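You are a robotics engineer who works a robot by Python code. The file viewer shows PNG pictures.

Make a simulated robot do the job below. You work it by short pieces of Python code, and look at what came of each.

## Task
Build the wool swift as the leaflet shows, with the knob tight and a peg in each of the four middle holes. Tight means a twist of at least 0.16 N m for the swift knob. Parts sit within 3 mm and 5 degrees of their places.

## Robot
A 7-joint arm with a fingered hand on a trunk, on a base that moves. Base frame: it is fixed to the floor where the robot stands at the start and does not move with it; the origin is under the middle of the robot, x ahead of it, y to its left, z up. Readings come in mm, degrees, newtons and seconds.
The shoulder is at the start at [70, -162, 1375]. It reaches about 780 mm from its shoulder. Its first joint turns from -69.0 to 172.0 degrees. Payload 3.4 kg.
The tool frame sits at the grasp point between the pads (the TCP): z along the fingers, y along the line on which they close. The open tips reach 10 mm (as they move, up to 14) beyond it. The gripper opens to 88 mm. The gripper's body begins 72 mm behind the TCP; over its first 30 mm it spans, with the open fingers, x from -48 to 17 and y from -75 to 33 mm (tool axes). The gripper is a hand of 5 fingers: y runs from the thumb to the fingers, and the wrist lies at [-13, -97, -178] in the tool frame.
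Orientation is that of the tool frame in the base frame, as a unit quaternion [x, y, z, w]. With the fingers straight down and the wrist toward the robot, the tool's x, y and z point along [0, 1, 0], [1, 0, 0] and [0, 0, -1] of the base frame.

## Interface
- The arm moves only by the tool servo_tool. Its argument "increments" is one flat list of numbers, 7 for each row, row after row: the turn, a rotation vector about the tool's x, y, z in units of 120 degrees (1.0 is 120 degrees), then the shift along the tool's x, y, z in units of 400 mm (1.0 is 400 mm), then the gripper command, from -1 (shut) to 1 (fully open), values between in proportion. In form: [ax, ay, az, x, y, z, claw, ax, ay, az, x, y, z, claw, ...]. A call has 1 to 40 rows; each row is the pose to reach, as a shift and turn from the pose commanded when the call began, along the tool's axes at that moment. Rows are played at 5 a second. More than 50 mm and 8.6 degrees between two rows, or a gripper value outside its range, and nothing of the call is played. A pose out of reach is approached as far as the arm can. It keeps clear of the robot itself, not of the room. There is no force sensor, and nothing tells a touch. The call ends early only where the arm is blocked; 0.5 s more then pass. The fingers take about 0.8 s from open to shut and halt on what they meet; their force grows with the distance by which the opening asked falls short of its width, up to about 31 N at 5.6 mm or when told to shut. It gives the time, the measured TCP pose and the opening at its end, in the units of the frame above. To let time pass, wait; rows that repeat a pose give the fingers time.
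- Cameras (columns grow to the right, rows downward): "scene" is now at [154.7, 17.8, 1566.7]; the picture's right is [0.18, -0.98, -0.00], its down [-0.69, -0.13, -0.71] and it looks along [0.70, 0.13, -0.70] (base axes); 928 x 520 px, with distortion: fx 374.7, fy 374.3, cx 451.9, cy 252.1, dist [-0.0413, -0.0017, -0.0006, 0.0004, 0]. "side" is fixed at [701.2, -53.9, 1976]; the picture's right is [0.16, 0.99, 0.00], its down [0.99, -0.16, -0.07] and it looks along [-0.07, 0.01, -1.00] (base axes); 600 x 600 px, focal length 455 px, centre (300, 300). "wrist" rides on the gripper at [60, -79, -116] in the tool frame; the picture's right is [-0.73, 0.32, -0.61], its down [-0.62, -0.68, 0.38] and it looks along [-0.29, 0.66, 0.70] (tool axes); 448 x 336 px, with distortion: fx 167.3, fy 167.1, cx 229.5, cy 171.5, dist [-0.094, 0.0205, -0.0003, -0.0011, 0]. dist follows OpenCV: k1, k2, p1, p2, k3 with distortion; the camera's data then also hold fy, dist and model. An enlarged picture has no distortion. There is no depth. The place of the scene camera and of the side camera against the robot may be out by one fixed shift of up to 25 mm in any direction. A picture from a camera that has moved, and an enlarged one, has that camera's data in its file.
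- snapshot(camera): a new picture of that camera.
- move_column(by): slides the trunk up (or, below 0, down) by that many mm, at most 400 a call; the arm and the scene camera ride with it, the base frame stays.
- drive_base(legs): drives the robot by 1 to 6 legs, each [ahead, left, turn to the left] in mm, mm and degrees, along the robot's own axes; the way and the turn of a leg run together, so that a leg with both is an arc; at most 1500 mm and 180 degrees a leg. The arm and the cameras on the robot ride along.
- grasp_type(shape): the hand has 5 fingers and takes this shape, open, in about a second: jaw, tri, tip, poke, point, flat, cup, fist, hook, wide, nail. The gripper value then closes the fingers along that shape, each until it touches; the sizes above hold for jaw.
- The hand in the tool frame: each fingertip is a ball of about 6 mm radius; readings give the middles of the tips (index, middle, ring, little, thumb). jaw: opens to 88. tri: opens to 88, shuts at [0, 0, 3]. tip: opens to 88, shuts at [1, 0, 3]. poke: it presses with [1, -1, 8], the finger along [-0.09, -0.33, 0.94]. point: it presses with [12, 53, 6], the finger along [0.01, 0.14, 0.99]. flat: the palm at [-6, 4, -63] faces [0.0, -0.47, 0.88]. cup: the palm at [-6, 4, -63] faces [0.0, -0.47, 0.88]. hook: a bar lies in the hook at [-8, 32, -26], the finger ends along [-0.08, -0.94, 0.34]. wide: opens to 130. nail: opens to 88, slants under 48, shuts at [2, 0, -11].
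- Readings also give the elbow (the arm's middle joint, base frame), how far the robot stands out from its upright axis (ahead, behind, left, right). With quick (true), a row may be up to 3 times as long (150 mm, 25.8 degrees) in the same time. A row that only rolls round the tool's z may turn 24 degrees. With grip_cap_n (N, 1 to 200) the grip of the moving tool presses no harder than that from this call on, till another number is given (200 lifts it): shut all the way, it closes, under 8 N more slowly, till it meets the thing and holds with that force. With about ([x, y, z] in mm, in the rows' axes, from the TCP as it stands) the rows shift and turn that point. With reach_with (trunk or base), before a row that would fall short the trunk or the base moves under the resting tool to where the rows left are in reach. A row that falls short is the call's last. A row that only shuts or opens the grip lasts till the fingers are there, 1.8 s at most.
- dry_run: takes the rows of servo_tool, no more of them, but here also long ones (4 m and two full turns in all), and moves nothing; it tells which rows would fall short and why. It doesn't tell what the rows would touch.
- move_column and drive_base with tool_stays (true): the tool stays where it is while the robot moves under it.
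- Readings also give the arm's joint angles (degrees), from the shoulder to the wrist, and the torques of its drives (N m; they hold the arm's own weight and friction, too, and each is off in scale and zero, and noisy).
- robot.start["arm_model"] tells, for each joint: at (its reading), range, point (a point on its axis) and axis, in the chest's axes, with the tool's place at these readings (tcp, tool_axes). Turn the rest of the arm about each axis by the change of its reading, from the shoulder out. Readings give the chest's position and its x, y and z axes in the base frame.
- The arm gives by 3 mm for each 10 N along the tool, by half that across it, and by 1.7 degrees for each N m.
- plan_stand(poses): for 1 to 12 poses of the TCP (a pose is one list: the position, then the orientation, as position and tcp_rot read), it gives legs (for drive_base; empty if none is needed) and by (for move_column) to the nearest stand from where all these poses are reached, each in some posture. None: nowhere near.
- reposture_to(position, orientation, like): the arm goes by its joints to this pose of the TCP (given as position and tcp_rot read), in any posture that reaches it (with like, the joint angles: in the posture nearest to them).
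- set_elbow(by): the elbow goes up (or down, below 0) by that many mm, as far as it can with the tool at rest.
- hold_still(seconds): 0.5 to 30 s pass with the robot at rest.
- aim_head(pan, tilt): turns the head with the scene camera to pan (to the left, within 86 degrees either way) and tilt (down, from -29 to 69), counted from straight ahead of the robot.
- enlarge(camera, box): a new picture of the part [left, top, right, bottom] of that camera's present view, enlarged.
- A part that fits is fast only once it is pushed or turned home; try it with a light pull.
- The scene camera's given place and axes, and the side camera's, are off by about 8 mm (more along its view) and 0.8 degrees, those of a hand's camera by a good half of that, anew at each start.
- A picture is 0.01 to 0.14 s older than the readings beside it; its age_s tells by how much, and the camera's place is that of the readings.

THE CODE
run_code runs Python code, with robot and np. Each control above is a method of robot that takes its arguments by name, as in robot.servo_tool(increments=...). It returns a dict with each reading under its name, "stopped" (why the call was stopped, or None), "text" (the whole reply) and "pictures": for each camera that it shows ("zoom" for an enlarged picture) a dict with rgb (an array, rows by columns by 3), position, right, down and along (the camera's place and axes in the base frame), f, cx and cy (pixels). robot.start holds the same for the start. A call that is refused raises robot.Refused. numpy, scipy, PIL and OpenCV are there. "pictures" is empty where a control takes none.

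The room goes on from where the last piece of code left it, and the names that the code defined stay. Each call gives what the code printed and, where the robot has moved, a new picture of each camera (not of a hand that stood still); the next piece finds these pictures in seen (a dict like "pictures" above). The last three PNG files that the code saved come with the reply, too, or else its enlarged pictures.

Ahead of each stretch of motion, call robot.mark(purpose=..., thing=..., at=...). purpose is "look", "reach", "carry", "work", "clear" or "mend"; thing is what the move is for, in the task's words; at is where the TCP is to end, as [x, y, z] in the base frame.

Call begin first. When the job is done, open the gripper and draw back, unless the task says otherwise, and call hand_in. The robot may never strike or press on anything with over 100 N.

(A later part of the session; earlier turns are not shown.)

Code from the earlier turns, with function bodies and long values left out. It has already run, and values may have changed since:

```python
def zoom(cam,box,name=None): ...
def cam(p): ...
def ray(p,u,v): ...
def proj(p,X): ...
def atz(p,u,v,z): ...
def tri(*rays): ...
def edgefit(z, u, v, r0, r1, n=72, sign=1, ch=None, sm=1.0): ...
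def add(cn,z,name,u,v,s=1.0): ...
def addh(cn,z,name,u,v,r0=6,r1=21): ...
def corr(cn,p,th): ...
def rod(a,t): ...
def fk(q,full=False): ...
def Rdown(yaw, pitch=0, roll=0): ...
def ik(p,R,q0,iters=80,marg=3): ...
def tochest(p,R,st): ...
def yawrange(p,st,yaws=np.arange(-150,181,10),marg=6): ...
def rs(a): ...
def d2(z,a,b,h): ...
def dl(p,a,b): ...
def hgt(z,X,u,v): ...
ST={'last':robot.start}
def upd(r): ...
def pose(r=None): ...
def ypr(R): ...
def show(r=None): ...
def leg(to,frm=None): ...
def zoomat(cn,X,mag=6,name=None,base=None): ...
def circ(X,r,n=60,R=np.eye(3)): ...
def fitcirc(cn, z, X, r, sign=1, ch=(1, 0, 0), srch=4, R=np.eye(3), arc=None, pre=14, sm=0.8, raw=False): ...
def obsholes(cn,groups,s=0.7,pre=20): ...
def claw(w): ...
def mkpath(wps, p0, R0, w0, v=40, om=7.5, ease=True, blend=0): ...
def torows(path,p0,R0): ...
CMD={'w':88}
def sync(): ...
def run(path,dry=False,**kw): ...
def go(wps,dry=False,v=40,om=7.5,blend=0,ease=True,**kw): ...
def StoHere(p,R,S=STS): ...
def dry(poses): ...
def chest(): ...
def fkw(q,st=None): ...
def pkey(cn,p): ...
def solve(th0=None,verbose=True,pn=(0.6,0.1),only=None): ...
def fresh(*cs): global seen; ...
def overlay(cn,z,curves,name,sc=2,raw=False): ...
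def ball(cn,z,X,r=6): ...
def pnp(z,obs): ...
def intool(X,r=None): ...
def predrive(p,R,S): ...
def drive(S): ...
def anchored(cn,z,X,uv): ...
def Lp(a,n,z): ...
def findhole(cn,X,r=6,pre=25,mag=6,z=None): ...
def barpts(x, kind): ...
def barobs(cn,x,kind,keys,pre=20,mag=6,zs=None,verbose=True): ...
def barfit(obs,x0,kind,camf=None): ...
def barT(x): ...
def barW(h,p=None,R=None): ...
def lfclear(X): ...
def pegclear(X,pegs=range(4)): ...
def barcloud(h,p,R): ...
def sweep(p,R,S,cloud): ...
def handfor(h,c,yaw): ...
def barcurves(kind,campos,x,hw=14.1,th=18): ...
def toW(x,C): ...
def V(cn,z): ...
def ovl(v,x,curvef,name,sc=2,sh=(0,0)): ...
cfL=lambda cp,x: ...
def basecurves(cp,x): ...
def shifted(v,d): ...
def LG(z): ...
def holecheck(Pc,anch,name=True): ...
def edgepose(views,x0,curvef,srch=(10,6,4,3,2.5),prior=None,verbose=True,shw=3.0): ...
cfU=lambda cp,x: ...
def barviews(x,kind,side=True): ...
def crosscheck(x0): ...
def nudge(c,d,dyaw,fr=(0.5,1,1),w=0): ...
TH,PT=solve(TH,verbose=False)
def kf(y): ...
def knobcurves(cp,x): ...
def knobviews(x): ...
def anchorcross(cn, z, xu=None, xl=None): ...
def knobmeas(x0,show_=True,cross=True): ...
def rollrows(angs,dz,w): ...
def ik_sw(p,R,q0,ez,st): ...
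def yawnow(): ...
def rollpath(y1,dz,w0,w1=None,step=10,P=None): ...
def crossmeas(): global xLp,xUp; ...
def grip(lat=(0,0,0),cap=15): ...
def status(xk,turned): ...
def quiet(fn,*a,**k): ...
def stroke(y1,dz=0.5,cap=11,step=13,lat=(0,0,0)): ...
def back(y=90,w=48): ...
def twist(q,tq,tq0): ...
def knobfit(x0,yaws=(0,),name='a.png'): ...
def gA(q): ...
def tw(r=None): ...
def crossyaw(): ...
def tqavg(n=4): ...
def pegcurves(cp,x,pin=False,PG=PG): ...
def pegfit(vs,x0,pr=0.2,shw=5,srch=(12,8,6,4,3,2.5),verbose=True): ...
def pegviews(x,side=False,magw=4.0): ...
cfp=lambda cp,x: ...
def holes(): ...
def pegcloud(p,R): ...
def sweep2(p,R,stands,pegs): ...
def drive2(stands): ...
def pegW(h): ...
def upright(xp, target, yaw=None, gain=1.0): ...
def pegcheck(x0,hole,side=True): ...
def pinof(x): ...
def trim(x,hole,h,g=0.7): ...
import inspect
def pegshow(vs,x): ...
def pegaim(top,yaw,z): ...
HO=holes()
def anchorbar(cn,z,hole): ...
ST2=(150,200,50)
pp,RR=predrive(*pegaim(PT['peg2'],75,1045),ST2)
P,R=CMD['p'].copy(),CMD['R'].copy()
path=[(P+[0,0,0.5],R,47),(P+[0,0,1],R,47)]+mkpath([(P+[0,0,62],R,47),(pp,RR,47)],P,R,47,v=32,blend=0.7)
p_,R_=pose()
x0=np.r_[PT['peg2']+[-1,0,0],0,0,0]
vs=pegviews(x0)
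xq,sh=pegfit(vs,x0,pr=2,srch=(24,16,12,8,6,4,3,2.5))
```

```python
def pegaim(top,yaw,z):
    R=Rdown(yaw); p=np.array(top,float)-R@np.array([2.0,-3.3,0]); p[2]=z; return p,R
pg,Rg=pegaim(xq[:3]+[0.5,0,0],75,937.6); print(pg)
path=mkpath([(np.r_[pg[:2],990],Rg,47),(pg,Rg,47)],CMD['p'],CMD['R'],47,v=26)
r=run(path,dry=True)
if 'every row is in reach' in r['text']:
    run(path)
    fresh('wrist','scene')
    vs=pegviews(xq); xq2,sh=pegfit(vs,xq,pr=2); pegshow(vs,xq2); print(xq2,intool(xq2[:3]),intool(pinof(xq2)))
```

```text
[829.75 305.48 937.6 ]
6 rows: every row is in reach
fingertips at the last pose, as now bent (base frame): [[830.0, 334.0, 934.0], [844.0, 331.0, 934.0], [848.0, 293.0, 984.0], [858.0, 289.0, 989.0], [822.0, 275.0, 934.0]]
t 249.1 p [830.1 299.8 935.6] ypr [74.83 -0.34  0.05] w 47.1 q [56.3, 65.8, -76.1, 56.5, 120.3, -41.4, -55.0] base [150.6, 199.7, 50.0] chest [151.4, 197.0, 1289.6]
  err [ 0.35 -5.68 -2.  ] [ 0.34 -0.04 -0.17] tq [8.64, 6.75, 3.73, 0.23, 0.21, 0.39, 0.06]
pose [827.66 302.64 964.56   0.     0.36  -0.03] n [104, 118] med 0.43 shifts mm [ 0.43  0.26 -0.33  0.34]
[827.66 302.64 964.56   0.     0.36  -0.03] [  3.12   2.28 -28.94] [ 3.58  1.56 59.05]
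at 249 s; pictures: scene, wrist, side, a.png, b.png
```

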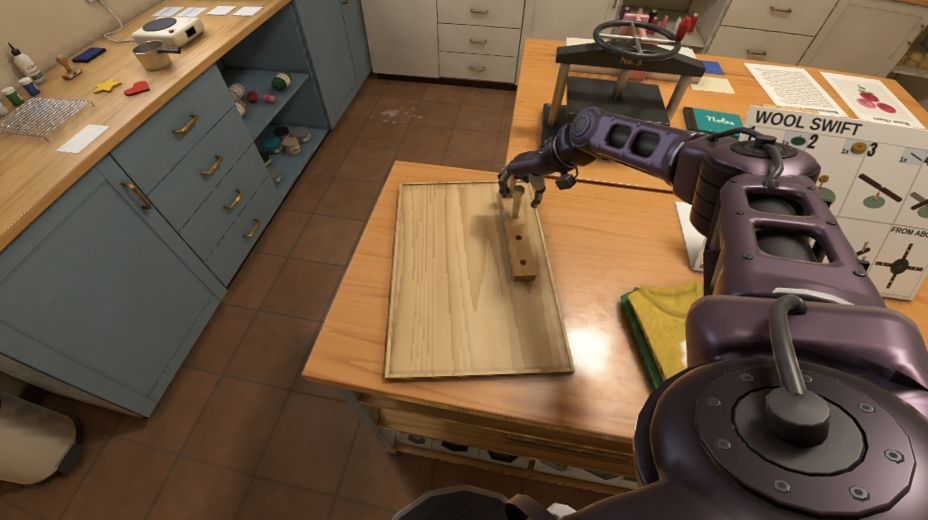

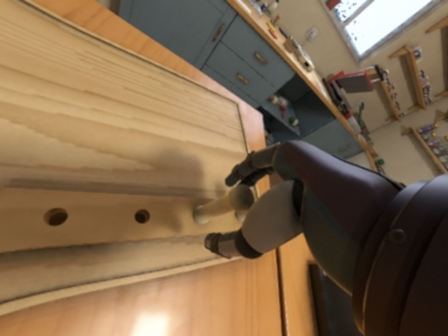

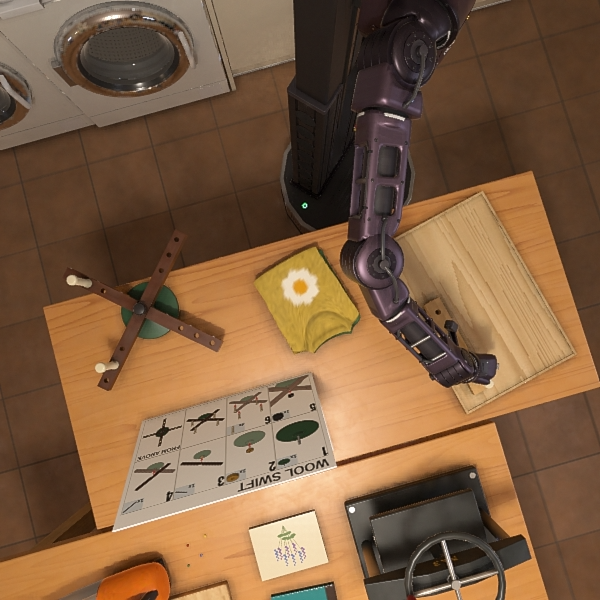

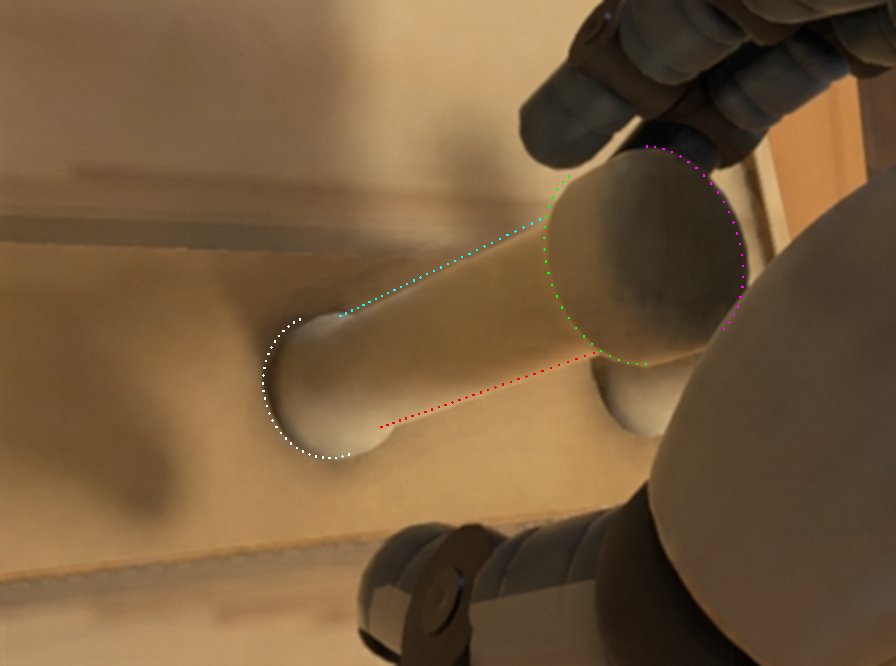

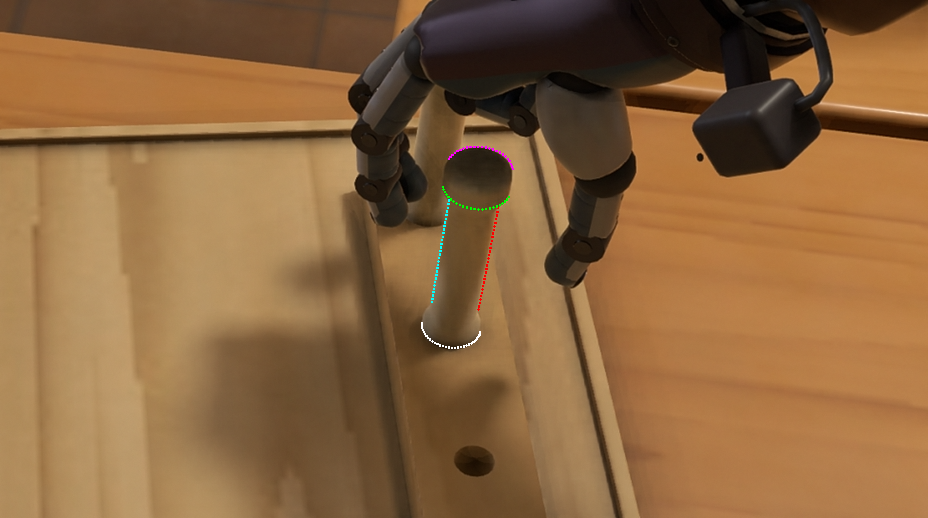

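```python
print(ST['last']['text'])
z1=zoomat('side',PT['peg3'],name='a.png'); z2=zoomat('scene',PT['peg3']+[0,0,-10],name='b.png'); z3=zoomat('wrist',PT['peg3']+[0,0,-50],mag=4,name='c.png')
x3=np.r_[PT['peg3'],0,0,0]
v=V('side',z1); cc=dict(v[0]); cc['rgb']=v[1]; overlay(None,cc,[toW(x3,C) for C in pegcurves(cc['position'],x3)],'a.png',sc=1,raw=True)
print(intool(PT['peg3']))
```

```text
time_s: 249.1
position: [830.1, 299.8, 935.6]
tcp_rot: [0.132, 0.991, 0.003, 0.0]
gripper_width: 47.1
shape: tri
fingertips: [[6.7, 29.1, 2.7], [-6.4, 30.0, 2.5], [-20.9, -6.3, -46.8], [-31.2, -6.5, -52.0], [-0.5, -29.7, 3.0]]
joint angles: [56.3, 65.8, -76.1, 56.5, 120.3, -41.4, -55.0]
joint torques: [8.64, 6.75, 3.73, 0.23, 0.21, 0.39, 0.06]
elbow: [609.3, 72.8, 1212.1]
joints allow a turn about the tool's z of: [10.0, -20.0]
trunk travel left (down, up): [-775.0, 165.0]
robot x, y, heading: [150.6, 199.7, 50.0]
stands out: [574.0, 261.0, 261.0, 563.0]
chest position: [151.4, 197.0, 1289.6]
chest axes: [[0.6443, 0.7648, -0.0002], [-0.7648, 0.6443, 0.0013], [0.0011, -0.0007, 1.0]]
head pan, tilt: [-33.0, 52.0]
[-46.9   36.3  -27.62]
at 249 s; pictures: b.png, c.png, a.png
```

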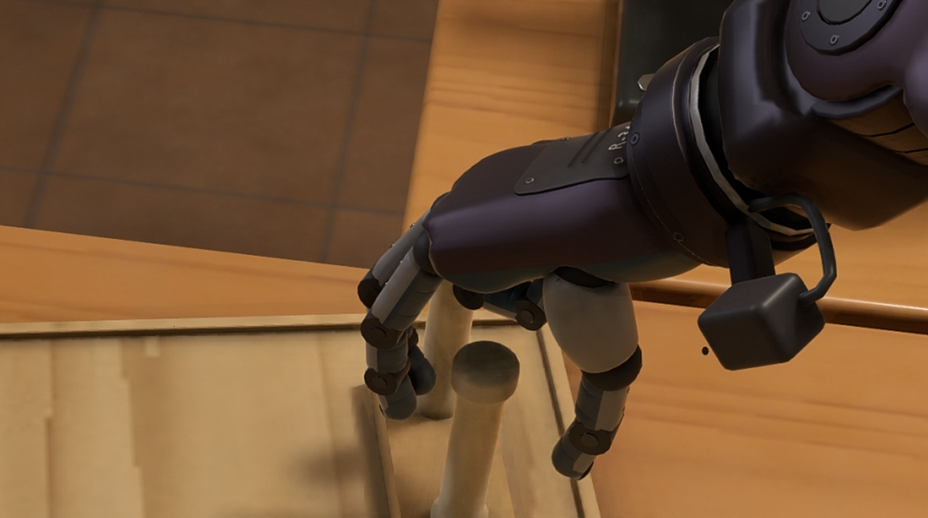

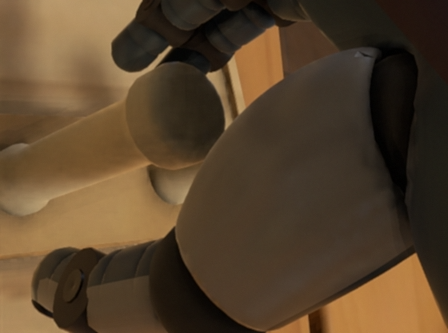

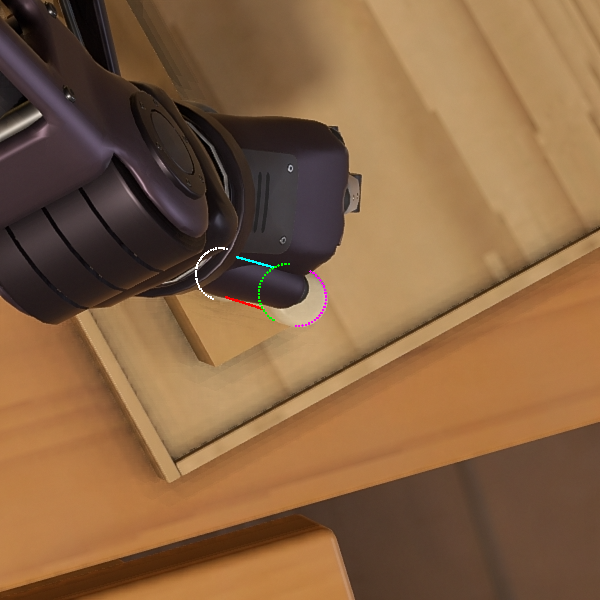

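```python
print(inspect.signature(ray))
c=corr('scene',z2,TH); p,R=pose()
for name,uv in [('ringPIP',(468,297)),('ringDIP',(530,315)),('midPIP',(370,292))]:
    d=c['along']+c['right']*(uv[0]-c['cx'])/c['f']+c['down']*(uv[1]-c['cy'])/c['f']
    o=(c['position']-p)@R; dd=d@R
    print(name,[np.round(o+dd*(xx-o[0])/dd[0],1) for xx in (-8,-22,-34)])
```

```text
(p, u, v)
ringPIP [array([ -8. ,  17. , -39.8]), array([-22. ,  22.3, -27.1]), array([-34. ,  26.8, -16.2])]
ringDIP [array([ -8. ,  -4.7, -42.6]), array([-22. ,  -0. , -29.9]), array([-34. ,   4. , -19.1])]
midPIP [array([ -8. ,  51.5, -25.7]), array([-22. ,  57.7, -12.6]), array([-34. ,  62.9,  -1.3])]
at 249 s; pictures: none, as the robot has not moved
```

```python
P,R=CMD['p'].copy(),CMD['R'].copy(); P=P+R@np.array([1.0,4.6,-2.5])
run([(P,R,34),(P,R,34)])
fresh('wrist','scene')
vs=pegviews(xq2); xq2,sh=pegfit(vs,xq2,pr=2); pegshow(vs,xq2); print(xq2,intool(xq2[:3]),intool(pinof(xq2)))
```

```text
t 249.9 p [831.  306.6 938.7] ypr [74.83 -0.23  0.03] w 34.7 q [57.3, 65.2, -76.4, 56.4, 119.2, -41.7, -53.7] base [150.6, 199.7, 50.0] chest [151.4, 197.1, 1289.6]
  err [ 1.03 -3.58 -1.4 ] [ 0.23 -0.03 -0.17] tq [8.3, 6.0, 3.97, 0.33, 0.31, 0.36, 0.0]
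pose [827.52 302.76 963.65   0.     0.27  -0.09] n [97, 112] med 0.56 shifts mm [-0.33  0.32 -0.23 -0.39]
[827.52 302.76 963.65   0.     0.27  -0.09] [  2.37  -4.52 -24.96] [ 2.69 -5.1  63.03]
at 250 s; pictures: scene, wrist, side, a.png, b.png
```

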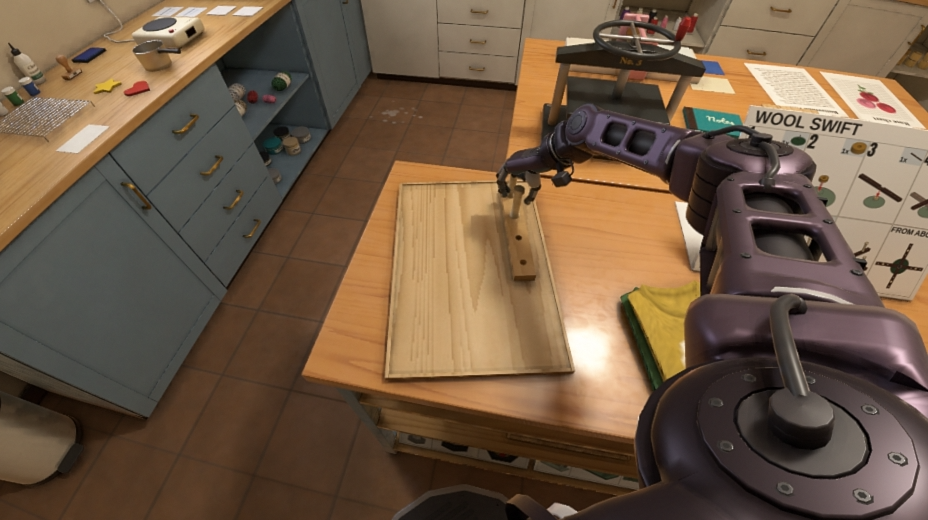

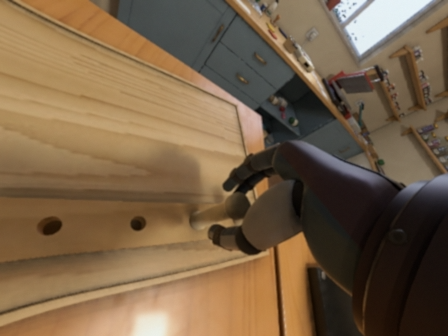

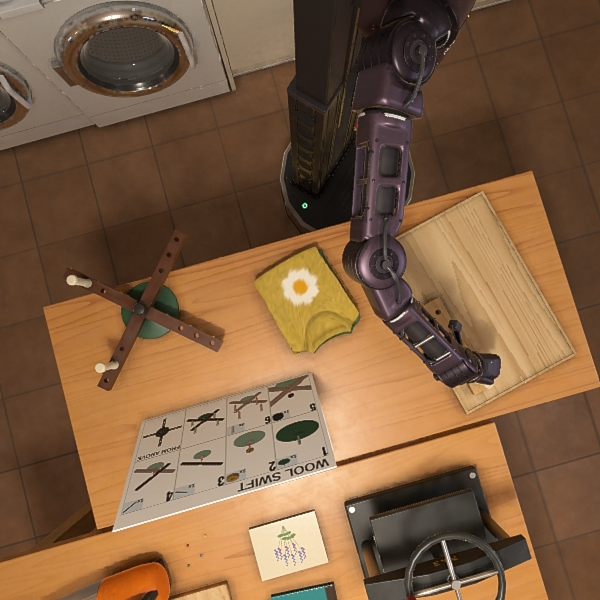

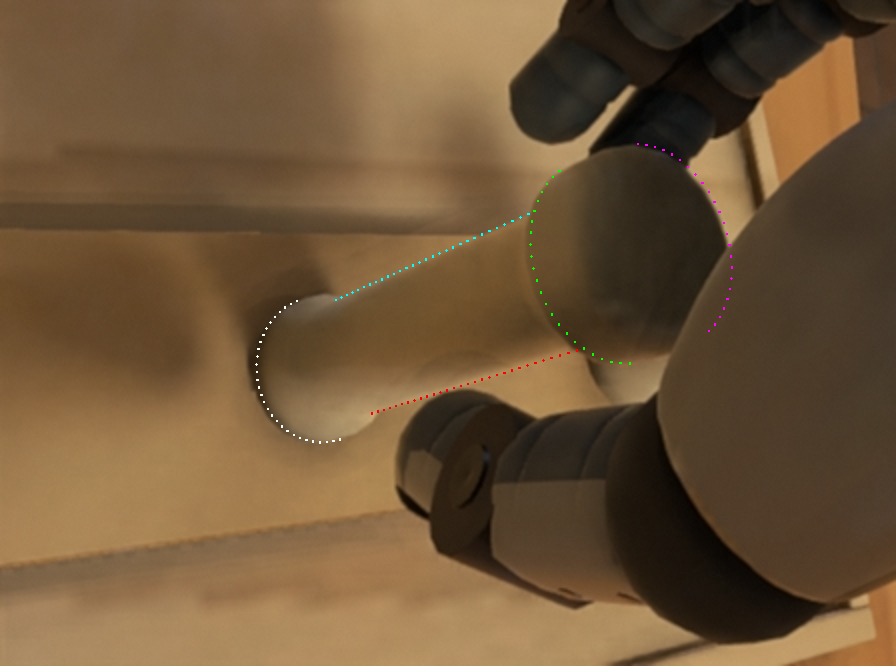

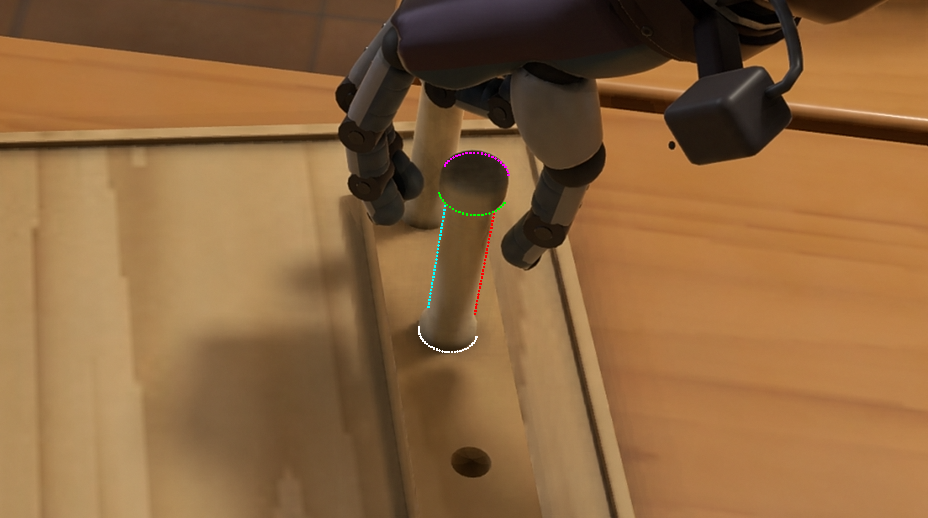

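```python
P,R=CMD['p'].copy(),CMD['R'].copy(); P=P+R@np.array([0,-0.8,0.8])
run([(P,R,0),(P,R,0),(P,R,0)],grip_cap_n=12)
print(ST['last']['fingertips'])
fresh('wrist','scene')
vs=pegviews(xq2); xq3,sh=pegfit(vs,xq2,pr=0.2); pegshow(vs,xq3); print(xq3,intool(xq3[:3]),intool(pinof(xq3)))
q0=[69.2, 94.4, -85.7, 114.5, 97.7, -38.8, -21.9]
for h in ('U1','L1'):
  for S in [(130,-40,0),(130,0,0),(130,20,10),(140,40,15),(160,-20,0),(150,40,10),(150,80,20)]:
    out=[]
    for yaw in (35,45,55):
        ok=[]
        for z in (970,1045):
            p,R=pegaim(HO[h],yaw,z); q,o=ik(*tochest(p,R,(*S,1287)),q0); ok.append(f'{q[3]:.0f}' if o else '--')
        out.append(f'{yaw}:'+'/'.join(ok))
    print(h,S,round(abs(dl(np.array([S[0],S[1],0.]),np.array([414.56,564,0]),np.array([558.7,-677.7,0])))-261),out,'bearing',round(np.degrees(np.arctan2(HO[h][1]-S[1],HO[h][0]-S[0]))-S[2]))
```

```text
t 251.1 p [829.4 307.7 938.9] ypr [74.83 -0.23  0.03] w 8.1 q [57.2, 65.2, -76.3, 56.3, 119.3, -41.6, -53.9] base [150.6, 199.7, 50.0] chest [151.3, 197.0, 1289.6]
  err [-0.37 -1.71 -0.4 ] [ 0.23 -0.03 -0.17] tq [8.78, 6.41, 3.79, 0.28, 0.23, 0.27, 0.03]
[[7.7, 10.0, 5.3], [-7.2, 9.1, 2.8], [-20.6, -6.2, -46.1], [-29.9, -5.5, -52.4], [0.3, -14.9, 2.8]]
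pose [829.01 304.59 963.37  -0.    -0.02  -1.28] n [82, 94] med 0.51 shifts mm [ 0.1   0.08 -0.05  0.06]
[829.01 304.59 963.37  -0.    -0.02  -1.28] [ -0.42  -3.01 -24.48] [-1.01 -5.25 63.49]
U1 (130, -40, 0) 91 ['35:121/127', '45:117/123', '55:113/119'] bearing -40
U1 (130, 0, 0) 87 ['35:114/120', '45:110/116', '55:106/112'] bearing -43
U1 (130, 20, 10) 84 ['35:112/117', '45:108/113', '55:104/109'] bearing -55
U1 (140, 40, 15) 72 ['35:109/114', '45:105/110', '55:101/106'] bearing -62
U1 (160, -20, 0) 59 ['35:122/128', '45:119/124', '55:115/120'] bearing -44
U1 (150, 40, 10) 62 ['35:110/116', '45:106/112', '55:102/108'] bearing -58
U1 (150, 80, 20) 58 ['35:99/104', '45:95/100', '55:91/96'] bearing -71
L1 (130, -40, 0) 91 ['35:82/87', '45:76/82', '55:70/76'] bearing -25
L1 (130, 0, 0) 87 ['35:76/82', '45:70/76', '55:63/70'] bearing -29
L1 (130, 20, 10) 84 ['35:78/84', '45:72/78', '55:66/72'] bearing -40
L1 (140, 40, 15) 72 ['35:79/85', '45:73/79', '55:67/73'] bearing -47
L1 (160, -20, 0) 59 ['35:88/93', '45:83/88', '55:77/83'] bearing -28
L1 (150, 40, 10) 62 ['35:80/86', '45:74/80', '55:68/74'] bearing -43
L1 (150, 80, 20) 58 ['35:73/79', '45:67/73', '55:60/67'] bearing -56
at 251 s; pictures: scene, wrist, side, a.png, b.png
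```

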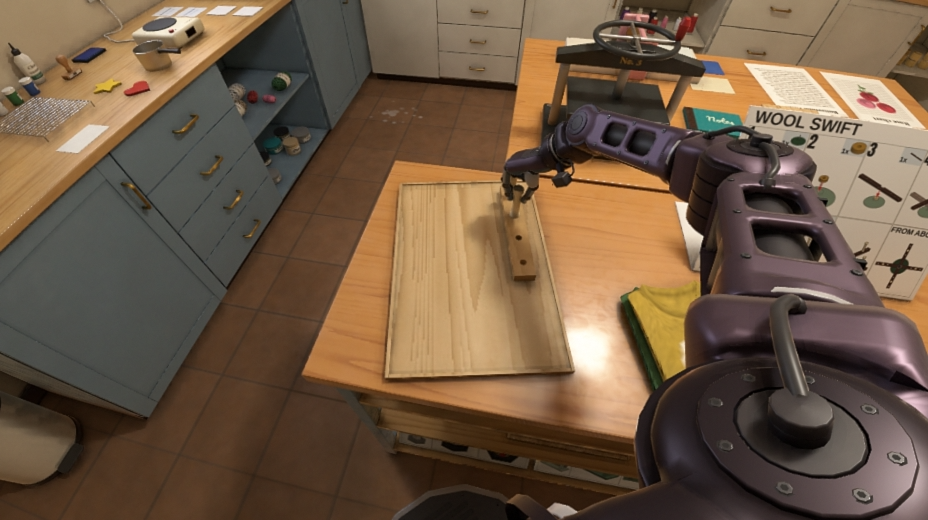

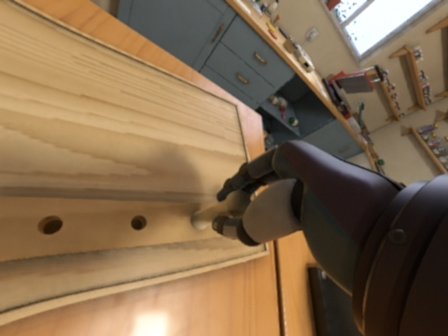

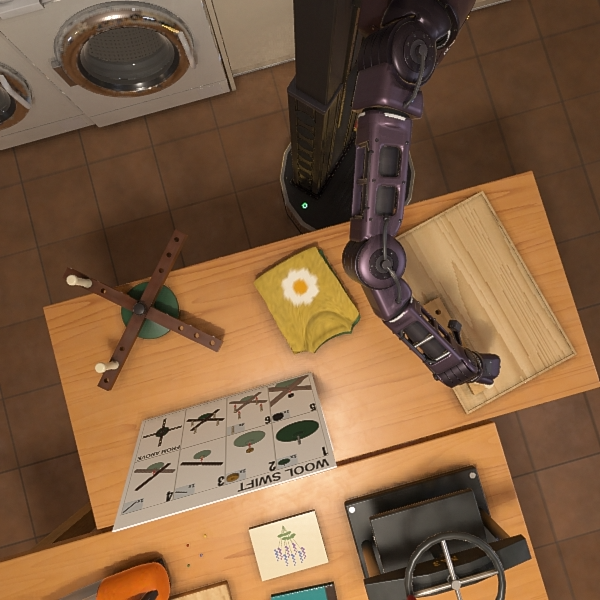

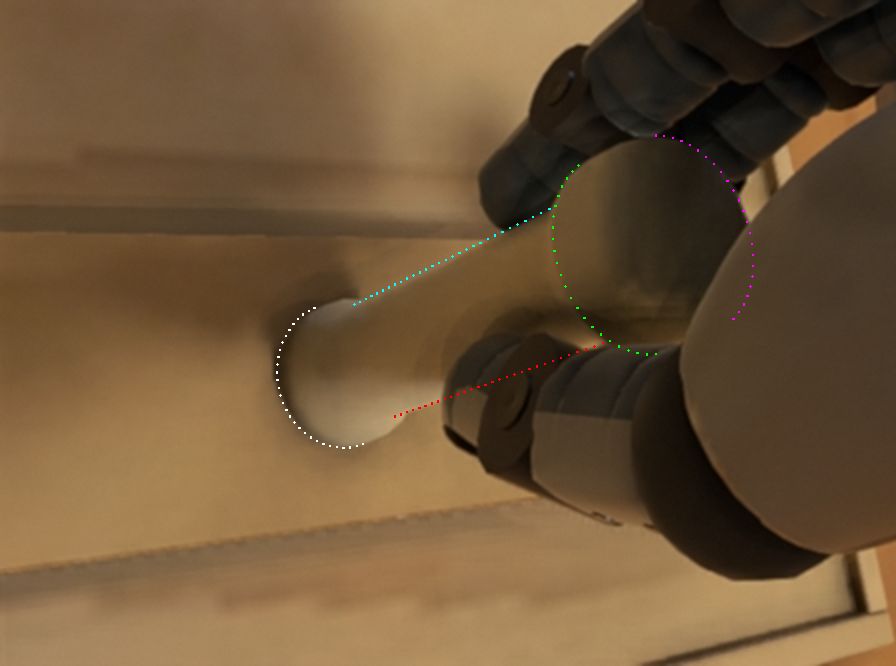

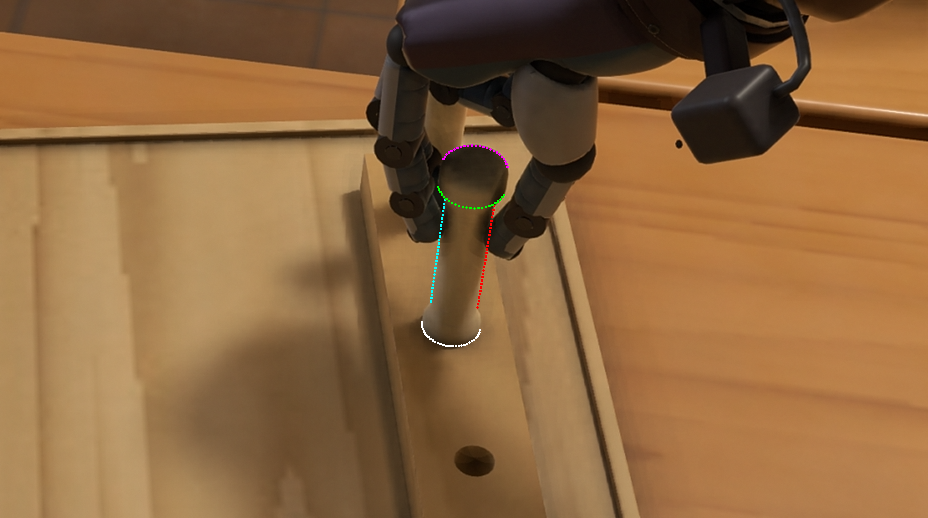

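```python
robot.mark(purpose='carry',thing='third peg',at=[494.,-340.,972.])
h0=barT(xq3)
P,R=CMD['p'].copy(),CMD['R'].copy(); d=np.array([-0.2,-0.9,0])
run([(P+d+[0,0,z],R,0) for z in (1,5,10,16,24)],grip_cap_n=12)
print(ST['last']['fingertips'])
fresh('wrist','scene')
x=pegW(h0); vs=pegviews(x); xq4,sh=edgepose(vs,x,cfp,srch=(18,12,8,6,4,3,2.5),prior=np.array([0,0,0,100,.2,.2]),shw=5); pegshow(vs,xq4); print(xq4,intool(xq4[:3]),intool(pinof(xq4)))
SU1=(130,-10,0)
ph,Rh=pegaim(HO['U1'],35,1030); pp,RR=predrive(ph,Rh,SU1); print(pp,ypr(RR))
for st in ([SU1],[(135,95,25),SU1]): print(sweep2(pp,RR,st,[3]))
P,R=CMD['p'].copy(),CMD['R'].copy()
path=mkpath([(P+[-20,-6,26],R,0),(pp,RR,0)],P,R,0,v=30,blend=0.6)
for a in path: print(a[0],pegclear(pegcloud(a[0],a[1]),[3]))
r=run(path,dry=True)
```

```text
t 252.5 p [828.7 305.3 963.6] ypr [74.83 -0.23  0.03] w 8.2 q [59.9, 67.9, -76.5, 60.7, 116.2, -43.2, -49.4] base [150.6, 199.7, 50.0] chest [151.4, 197.0, 1289.6]
  err [-0.87 -3.21  0.3 ] [ 0.23 -0.03 -0.17] tq [8.67, 5.94, 4.32, 0.1, 0.3, 0.28, 0.03]
[[7.0, 7.9, 3.7], [-8.7, 8.1, 3.1], [-20.8, -5.1, -53.8], [-29.8, -6.1, -58.5], [-1.2, -13.0, 1.7]]
pose [828.7  304.85 988.65  -0.    -0.68  -2.54] n [97, 101] med 0.46 shifts mm [ 0.1   0.22 -0.18  0.04]
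[828.7  304.85 988.65  -0.    -0.68  -2.54] [ -0.11  -0.34 -25.05] [-2.19 -4.18 62.84]
[ 638.27  266.39 1030.  ] [85.  0.  0.]
[195.09 220.    37.05]
[216.11 221.48  43.21]
[820.78 305.87 974.72] 36.47241242672224
[801.35 300.88 990.07] 59.76113452743884
[776.62 295.56 997.13] 85.64321217833138
[ 751.23  290.21 1003.16] 112.19294994975334
[ 725.85  284.86 1009.19] 139.00163307032432
[ 700.46  279.5  1015.22] 162.14857713859573
[ 675.08  274.15 1021.25] 186.06674250230037
[ 649.69  268.8  1027.29] 210.87576961883602
[ 638.27  266.39 1030.  ] 222.25546587411327
9 rows: every row is in reach
fingertips at the last pose, as now bent (base frame): [[632.0, 273.0, 1025.0], [647.0, 272.0, 1026.0], [658.0, 258.0, 1083.0], [667.0, 256.0, 1087.0], [638.0, 252.0, 1027.0]]
at 253 s; pictures: scene, wrist, side, a.png, b.png
```

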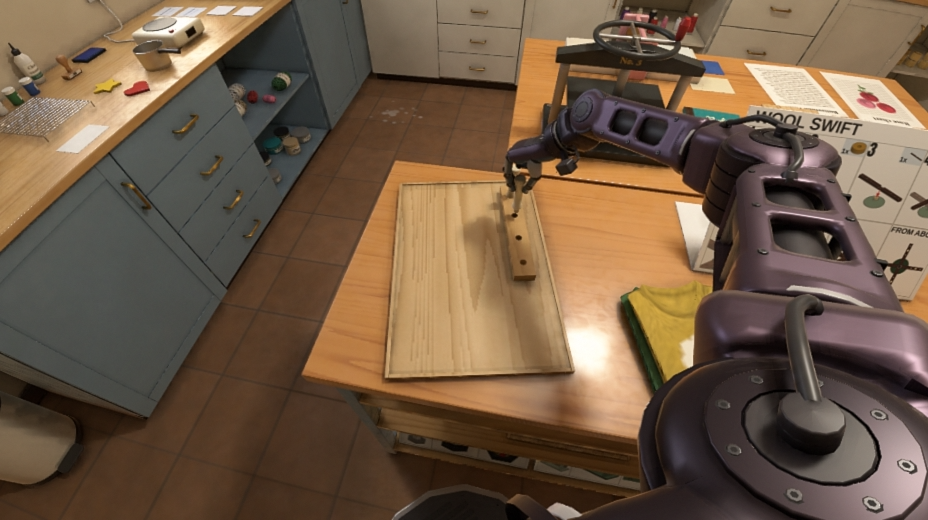

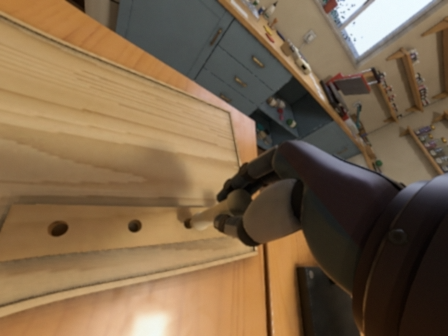

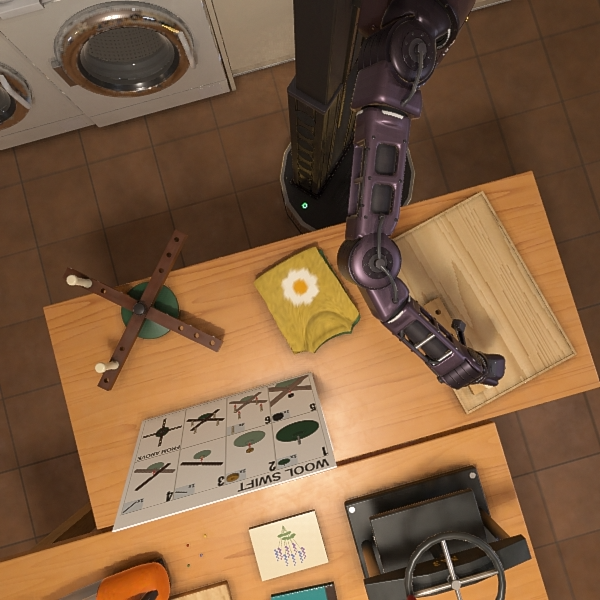

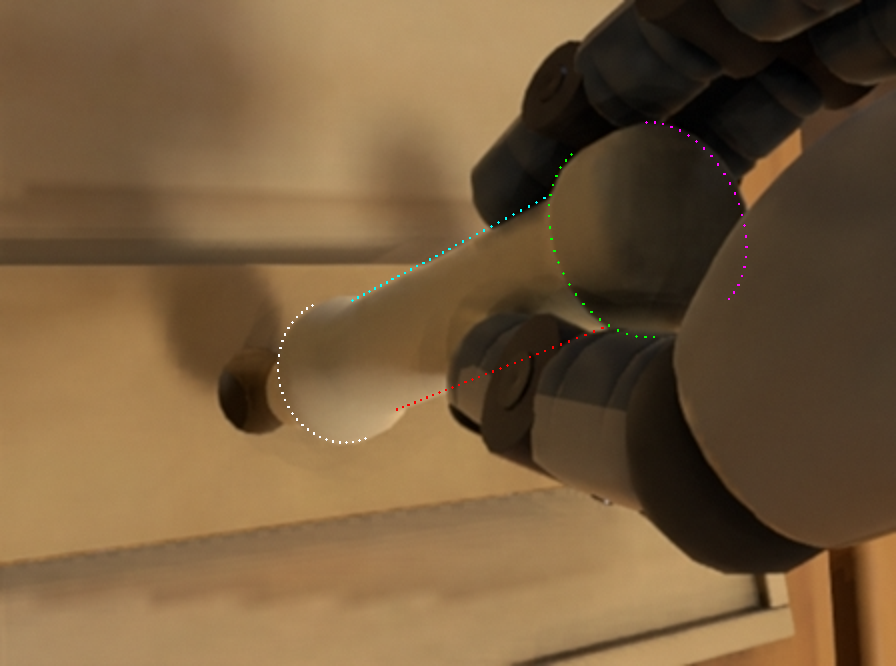

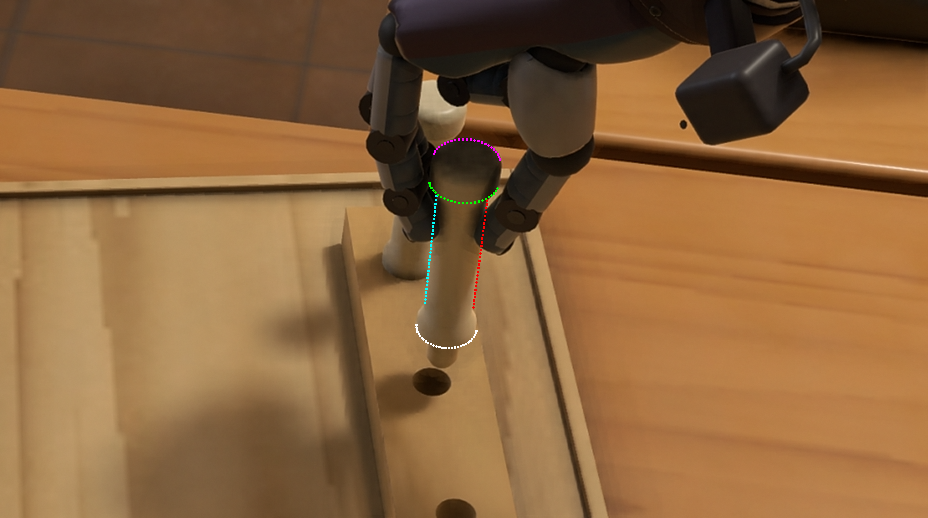

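```python
h0=barT(xq4)
run(path,grip_cap_n=12)
drive2([SU1]); CMD['w']=0
fresh('wrist','scene','side')
vsx=crossmeas(); HO=holes(); print(HO)
xq6=pegcheck(pegW(h0),'U1')
```

```text
t 255.2 p [ 640.1  265.8 1030.1] ypr [85.19  0.23 -0.01] w 7.7 q [58.1, 97.8, -78.0, 120.6, 94.8, -35.4, -18.2] base [150.6, 199.7, 50.0] chest [150.8, 196.7, 1283.7]
  err [ 1.83 -0.59  0.1 ] [-0.23  0.01  0.19] tq [3.49, 5.15, 4.53, 0.17, 0.17, 0.51, 0.01]
t 257.9 p [ 504.6 -345.3 1029.7] ypr [35.74  0.26 -0.  ] w 7.7 q [58.0, 97.8, -78.0, 120.6, 94.6, -35.3, -18.0] base [140.2, -17.6, 0.2] chest [134.4, -17.6, 1283.7]
pose [ 606.56 -419.62  923.21  -34.37    0.4    -0.51] n [403, 511] med 0.24 shifts mm [-0.04  0.1   0.02  0.  ]
pose [ 606.37 -419.5   923.39 -124.02   -0.03    0.63] n [452, 476] med 0.28 shifts mm [ 0.02 -0.01  0.02  0.01]
{'U4': array([ 722.12, -498.65,  922.23]), 'L4': array([ 528.05, -535.54,  923.45]), 'U1': array([ 491.01, -340.59,  924.2 ]), 'L1': array([ 684.69, -303.45,  923.32])}
pose [ 503.37 -345.48 1054.35    0.      1.75   -2.16] n [107, 117, 96] med 0.44 shifts mm [ 0.23  0.24 -0.02  0.1   0.13  0.04]
anchors [ 0.06  0.18  0.1   0.05 -0.14  0.09  0.08 -0.08 -0.  ] 
PIN-hole [ 9.68 -8.21 42.25] tilt [ 1.75 -2.16] in tool [  0.57  -1.21 -24.65] [-0.55 -4.93 63.27]
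at 258 s; pictures: scene, wrist, side, a.png, b.png, c.png
```

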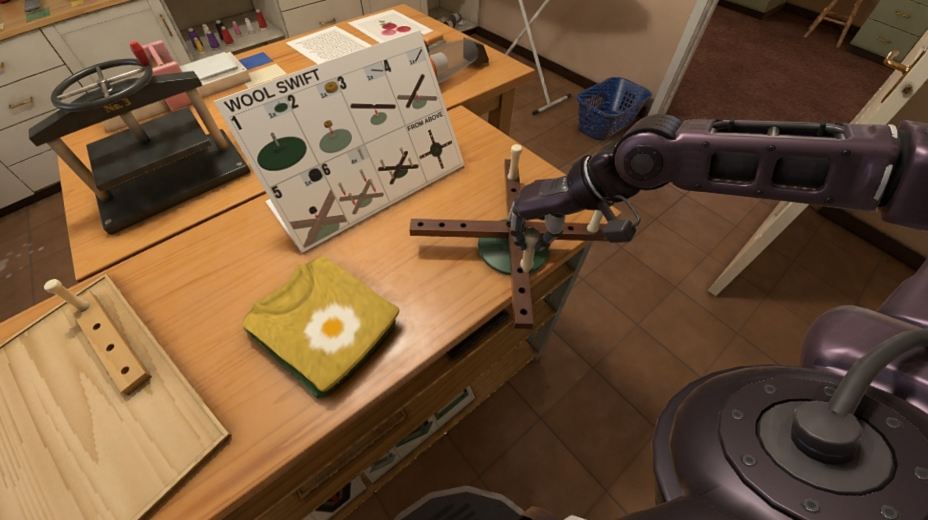

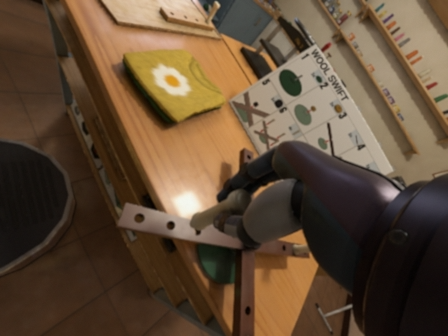

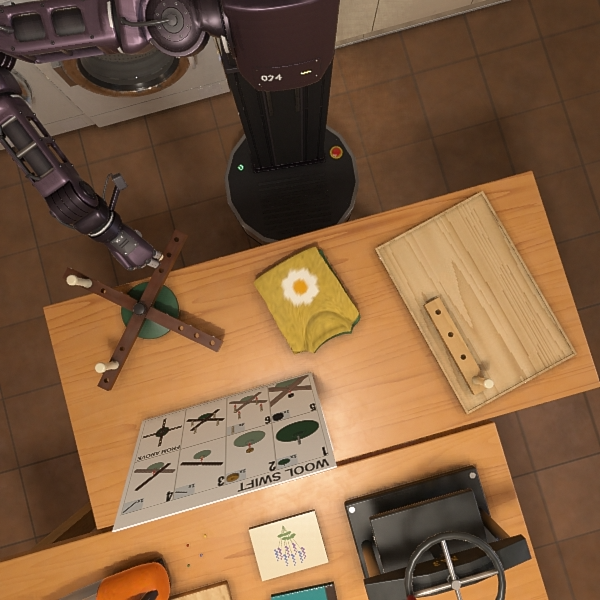

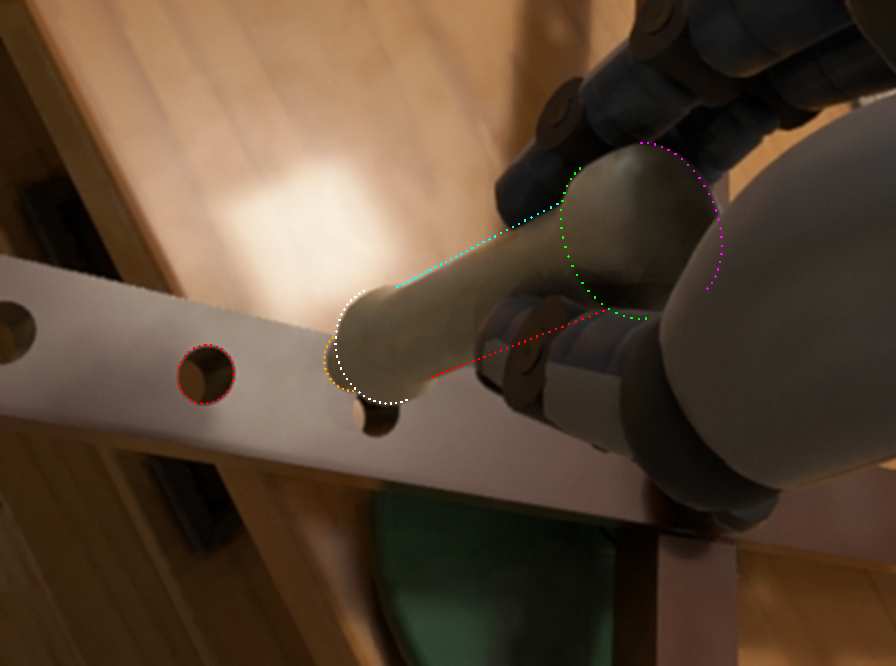

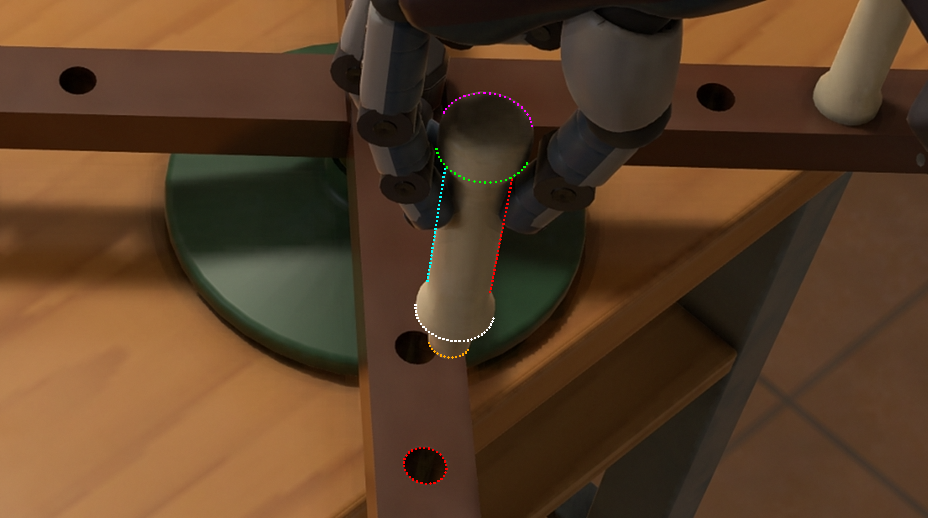

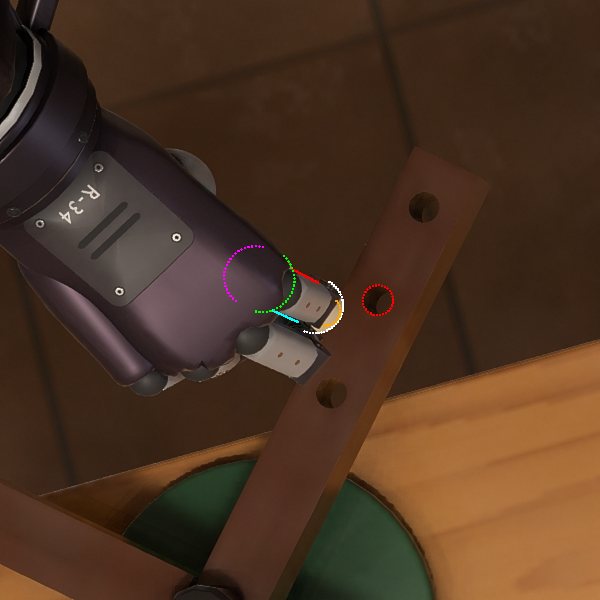

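```python
xq6=pegcheck(xq6,'U1',side=False)
h0=barT(xq6)
Pn,Rn=upright(xq6,HO['U1']+[0,0,5.0])
path=mkpath([(Pn+[0,0,12],Rn,0),(Pn,Rn,0)],CMD['p'],CMD['R'],0,v=13,om=2)
run(path,grip_cap_n=12)
xq7=pegcheck(pegW(h0),'U1',side=False)
z=zoomat('side',HO['U1']+[0,0,20],name='c.png')
```

```text
pose [ 503.19 -345.42 1054.42    0.      1.7    -2.25] n [108, 122] med 0.45 shifts mm [ 0.24  0.2  -0.13  0.16]
anchors [ 0.06  0.22  0.11 -0.02 -0.13  0.04] 
PIN-hole [ 9.57 -8.29 42.32] tilt [ 1.7  -2.25] in tool [  0.73  -1.33 -24.72] [-0.55 -5.07 63.2 ]
t 259.3 p [ 493.4 -339.   991.4] ypr [35.73 -2.14  0.84] w 7.7 q [53.7, 97.1, -83.8, 119.9, 94.1, -24.4, -21.5] base [140.2, -17.6, 0.2] chest [133.2, -18.2, 1283.2]
  err [ 0.25  0.5  -1.16] [-0.16  0.24  0.  ] tq [3.2, 6.06, 4.32, 0.62, 0.02, 0.49, 0.06]
pose [ 490.62 -341.24 1016.55   -0.      0.11    0.15] n [111, 129] med 0.46 shifts mm [ 0.17  0.28 -0.2   0.14]
anchors [ 0.27 -0.07  0.27  0.15 -0.05  0.12] 
PIN-hole [-0.55 -0.43  4.35] tilt [0.11 0.15] in tool [  0.17  -2.62 -25.27] [-0.84 -5.91 62.66]
at 259 s; pictures: scene, wrist, side, a.png, b.png, c.png
```

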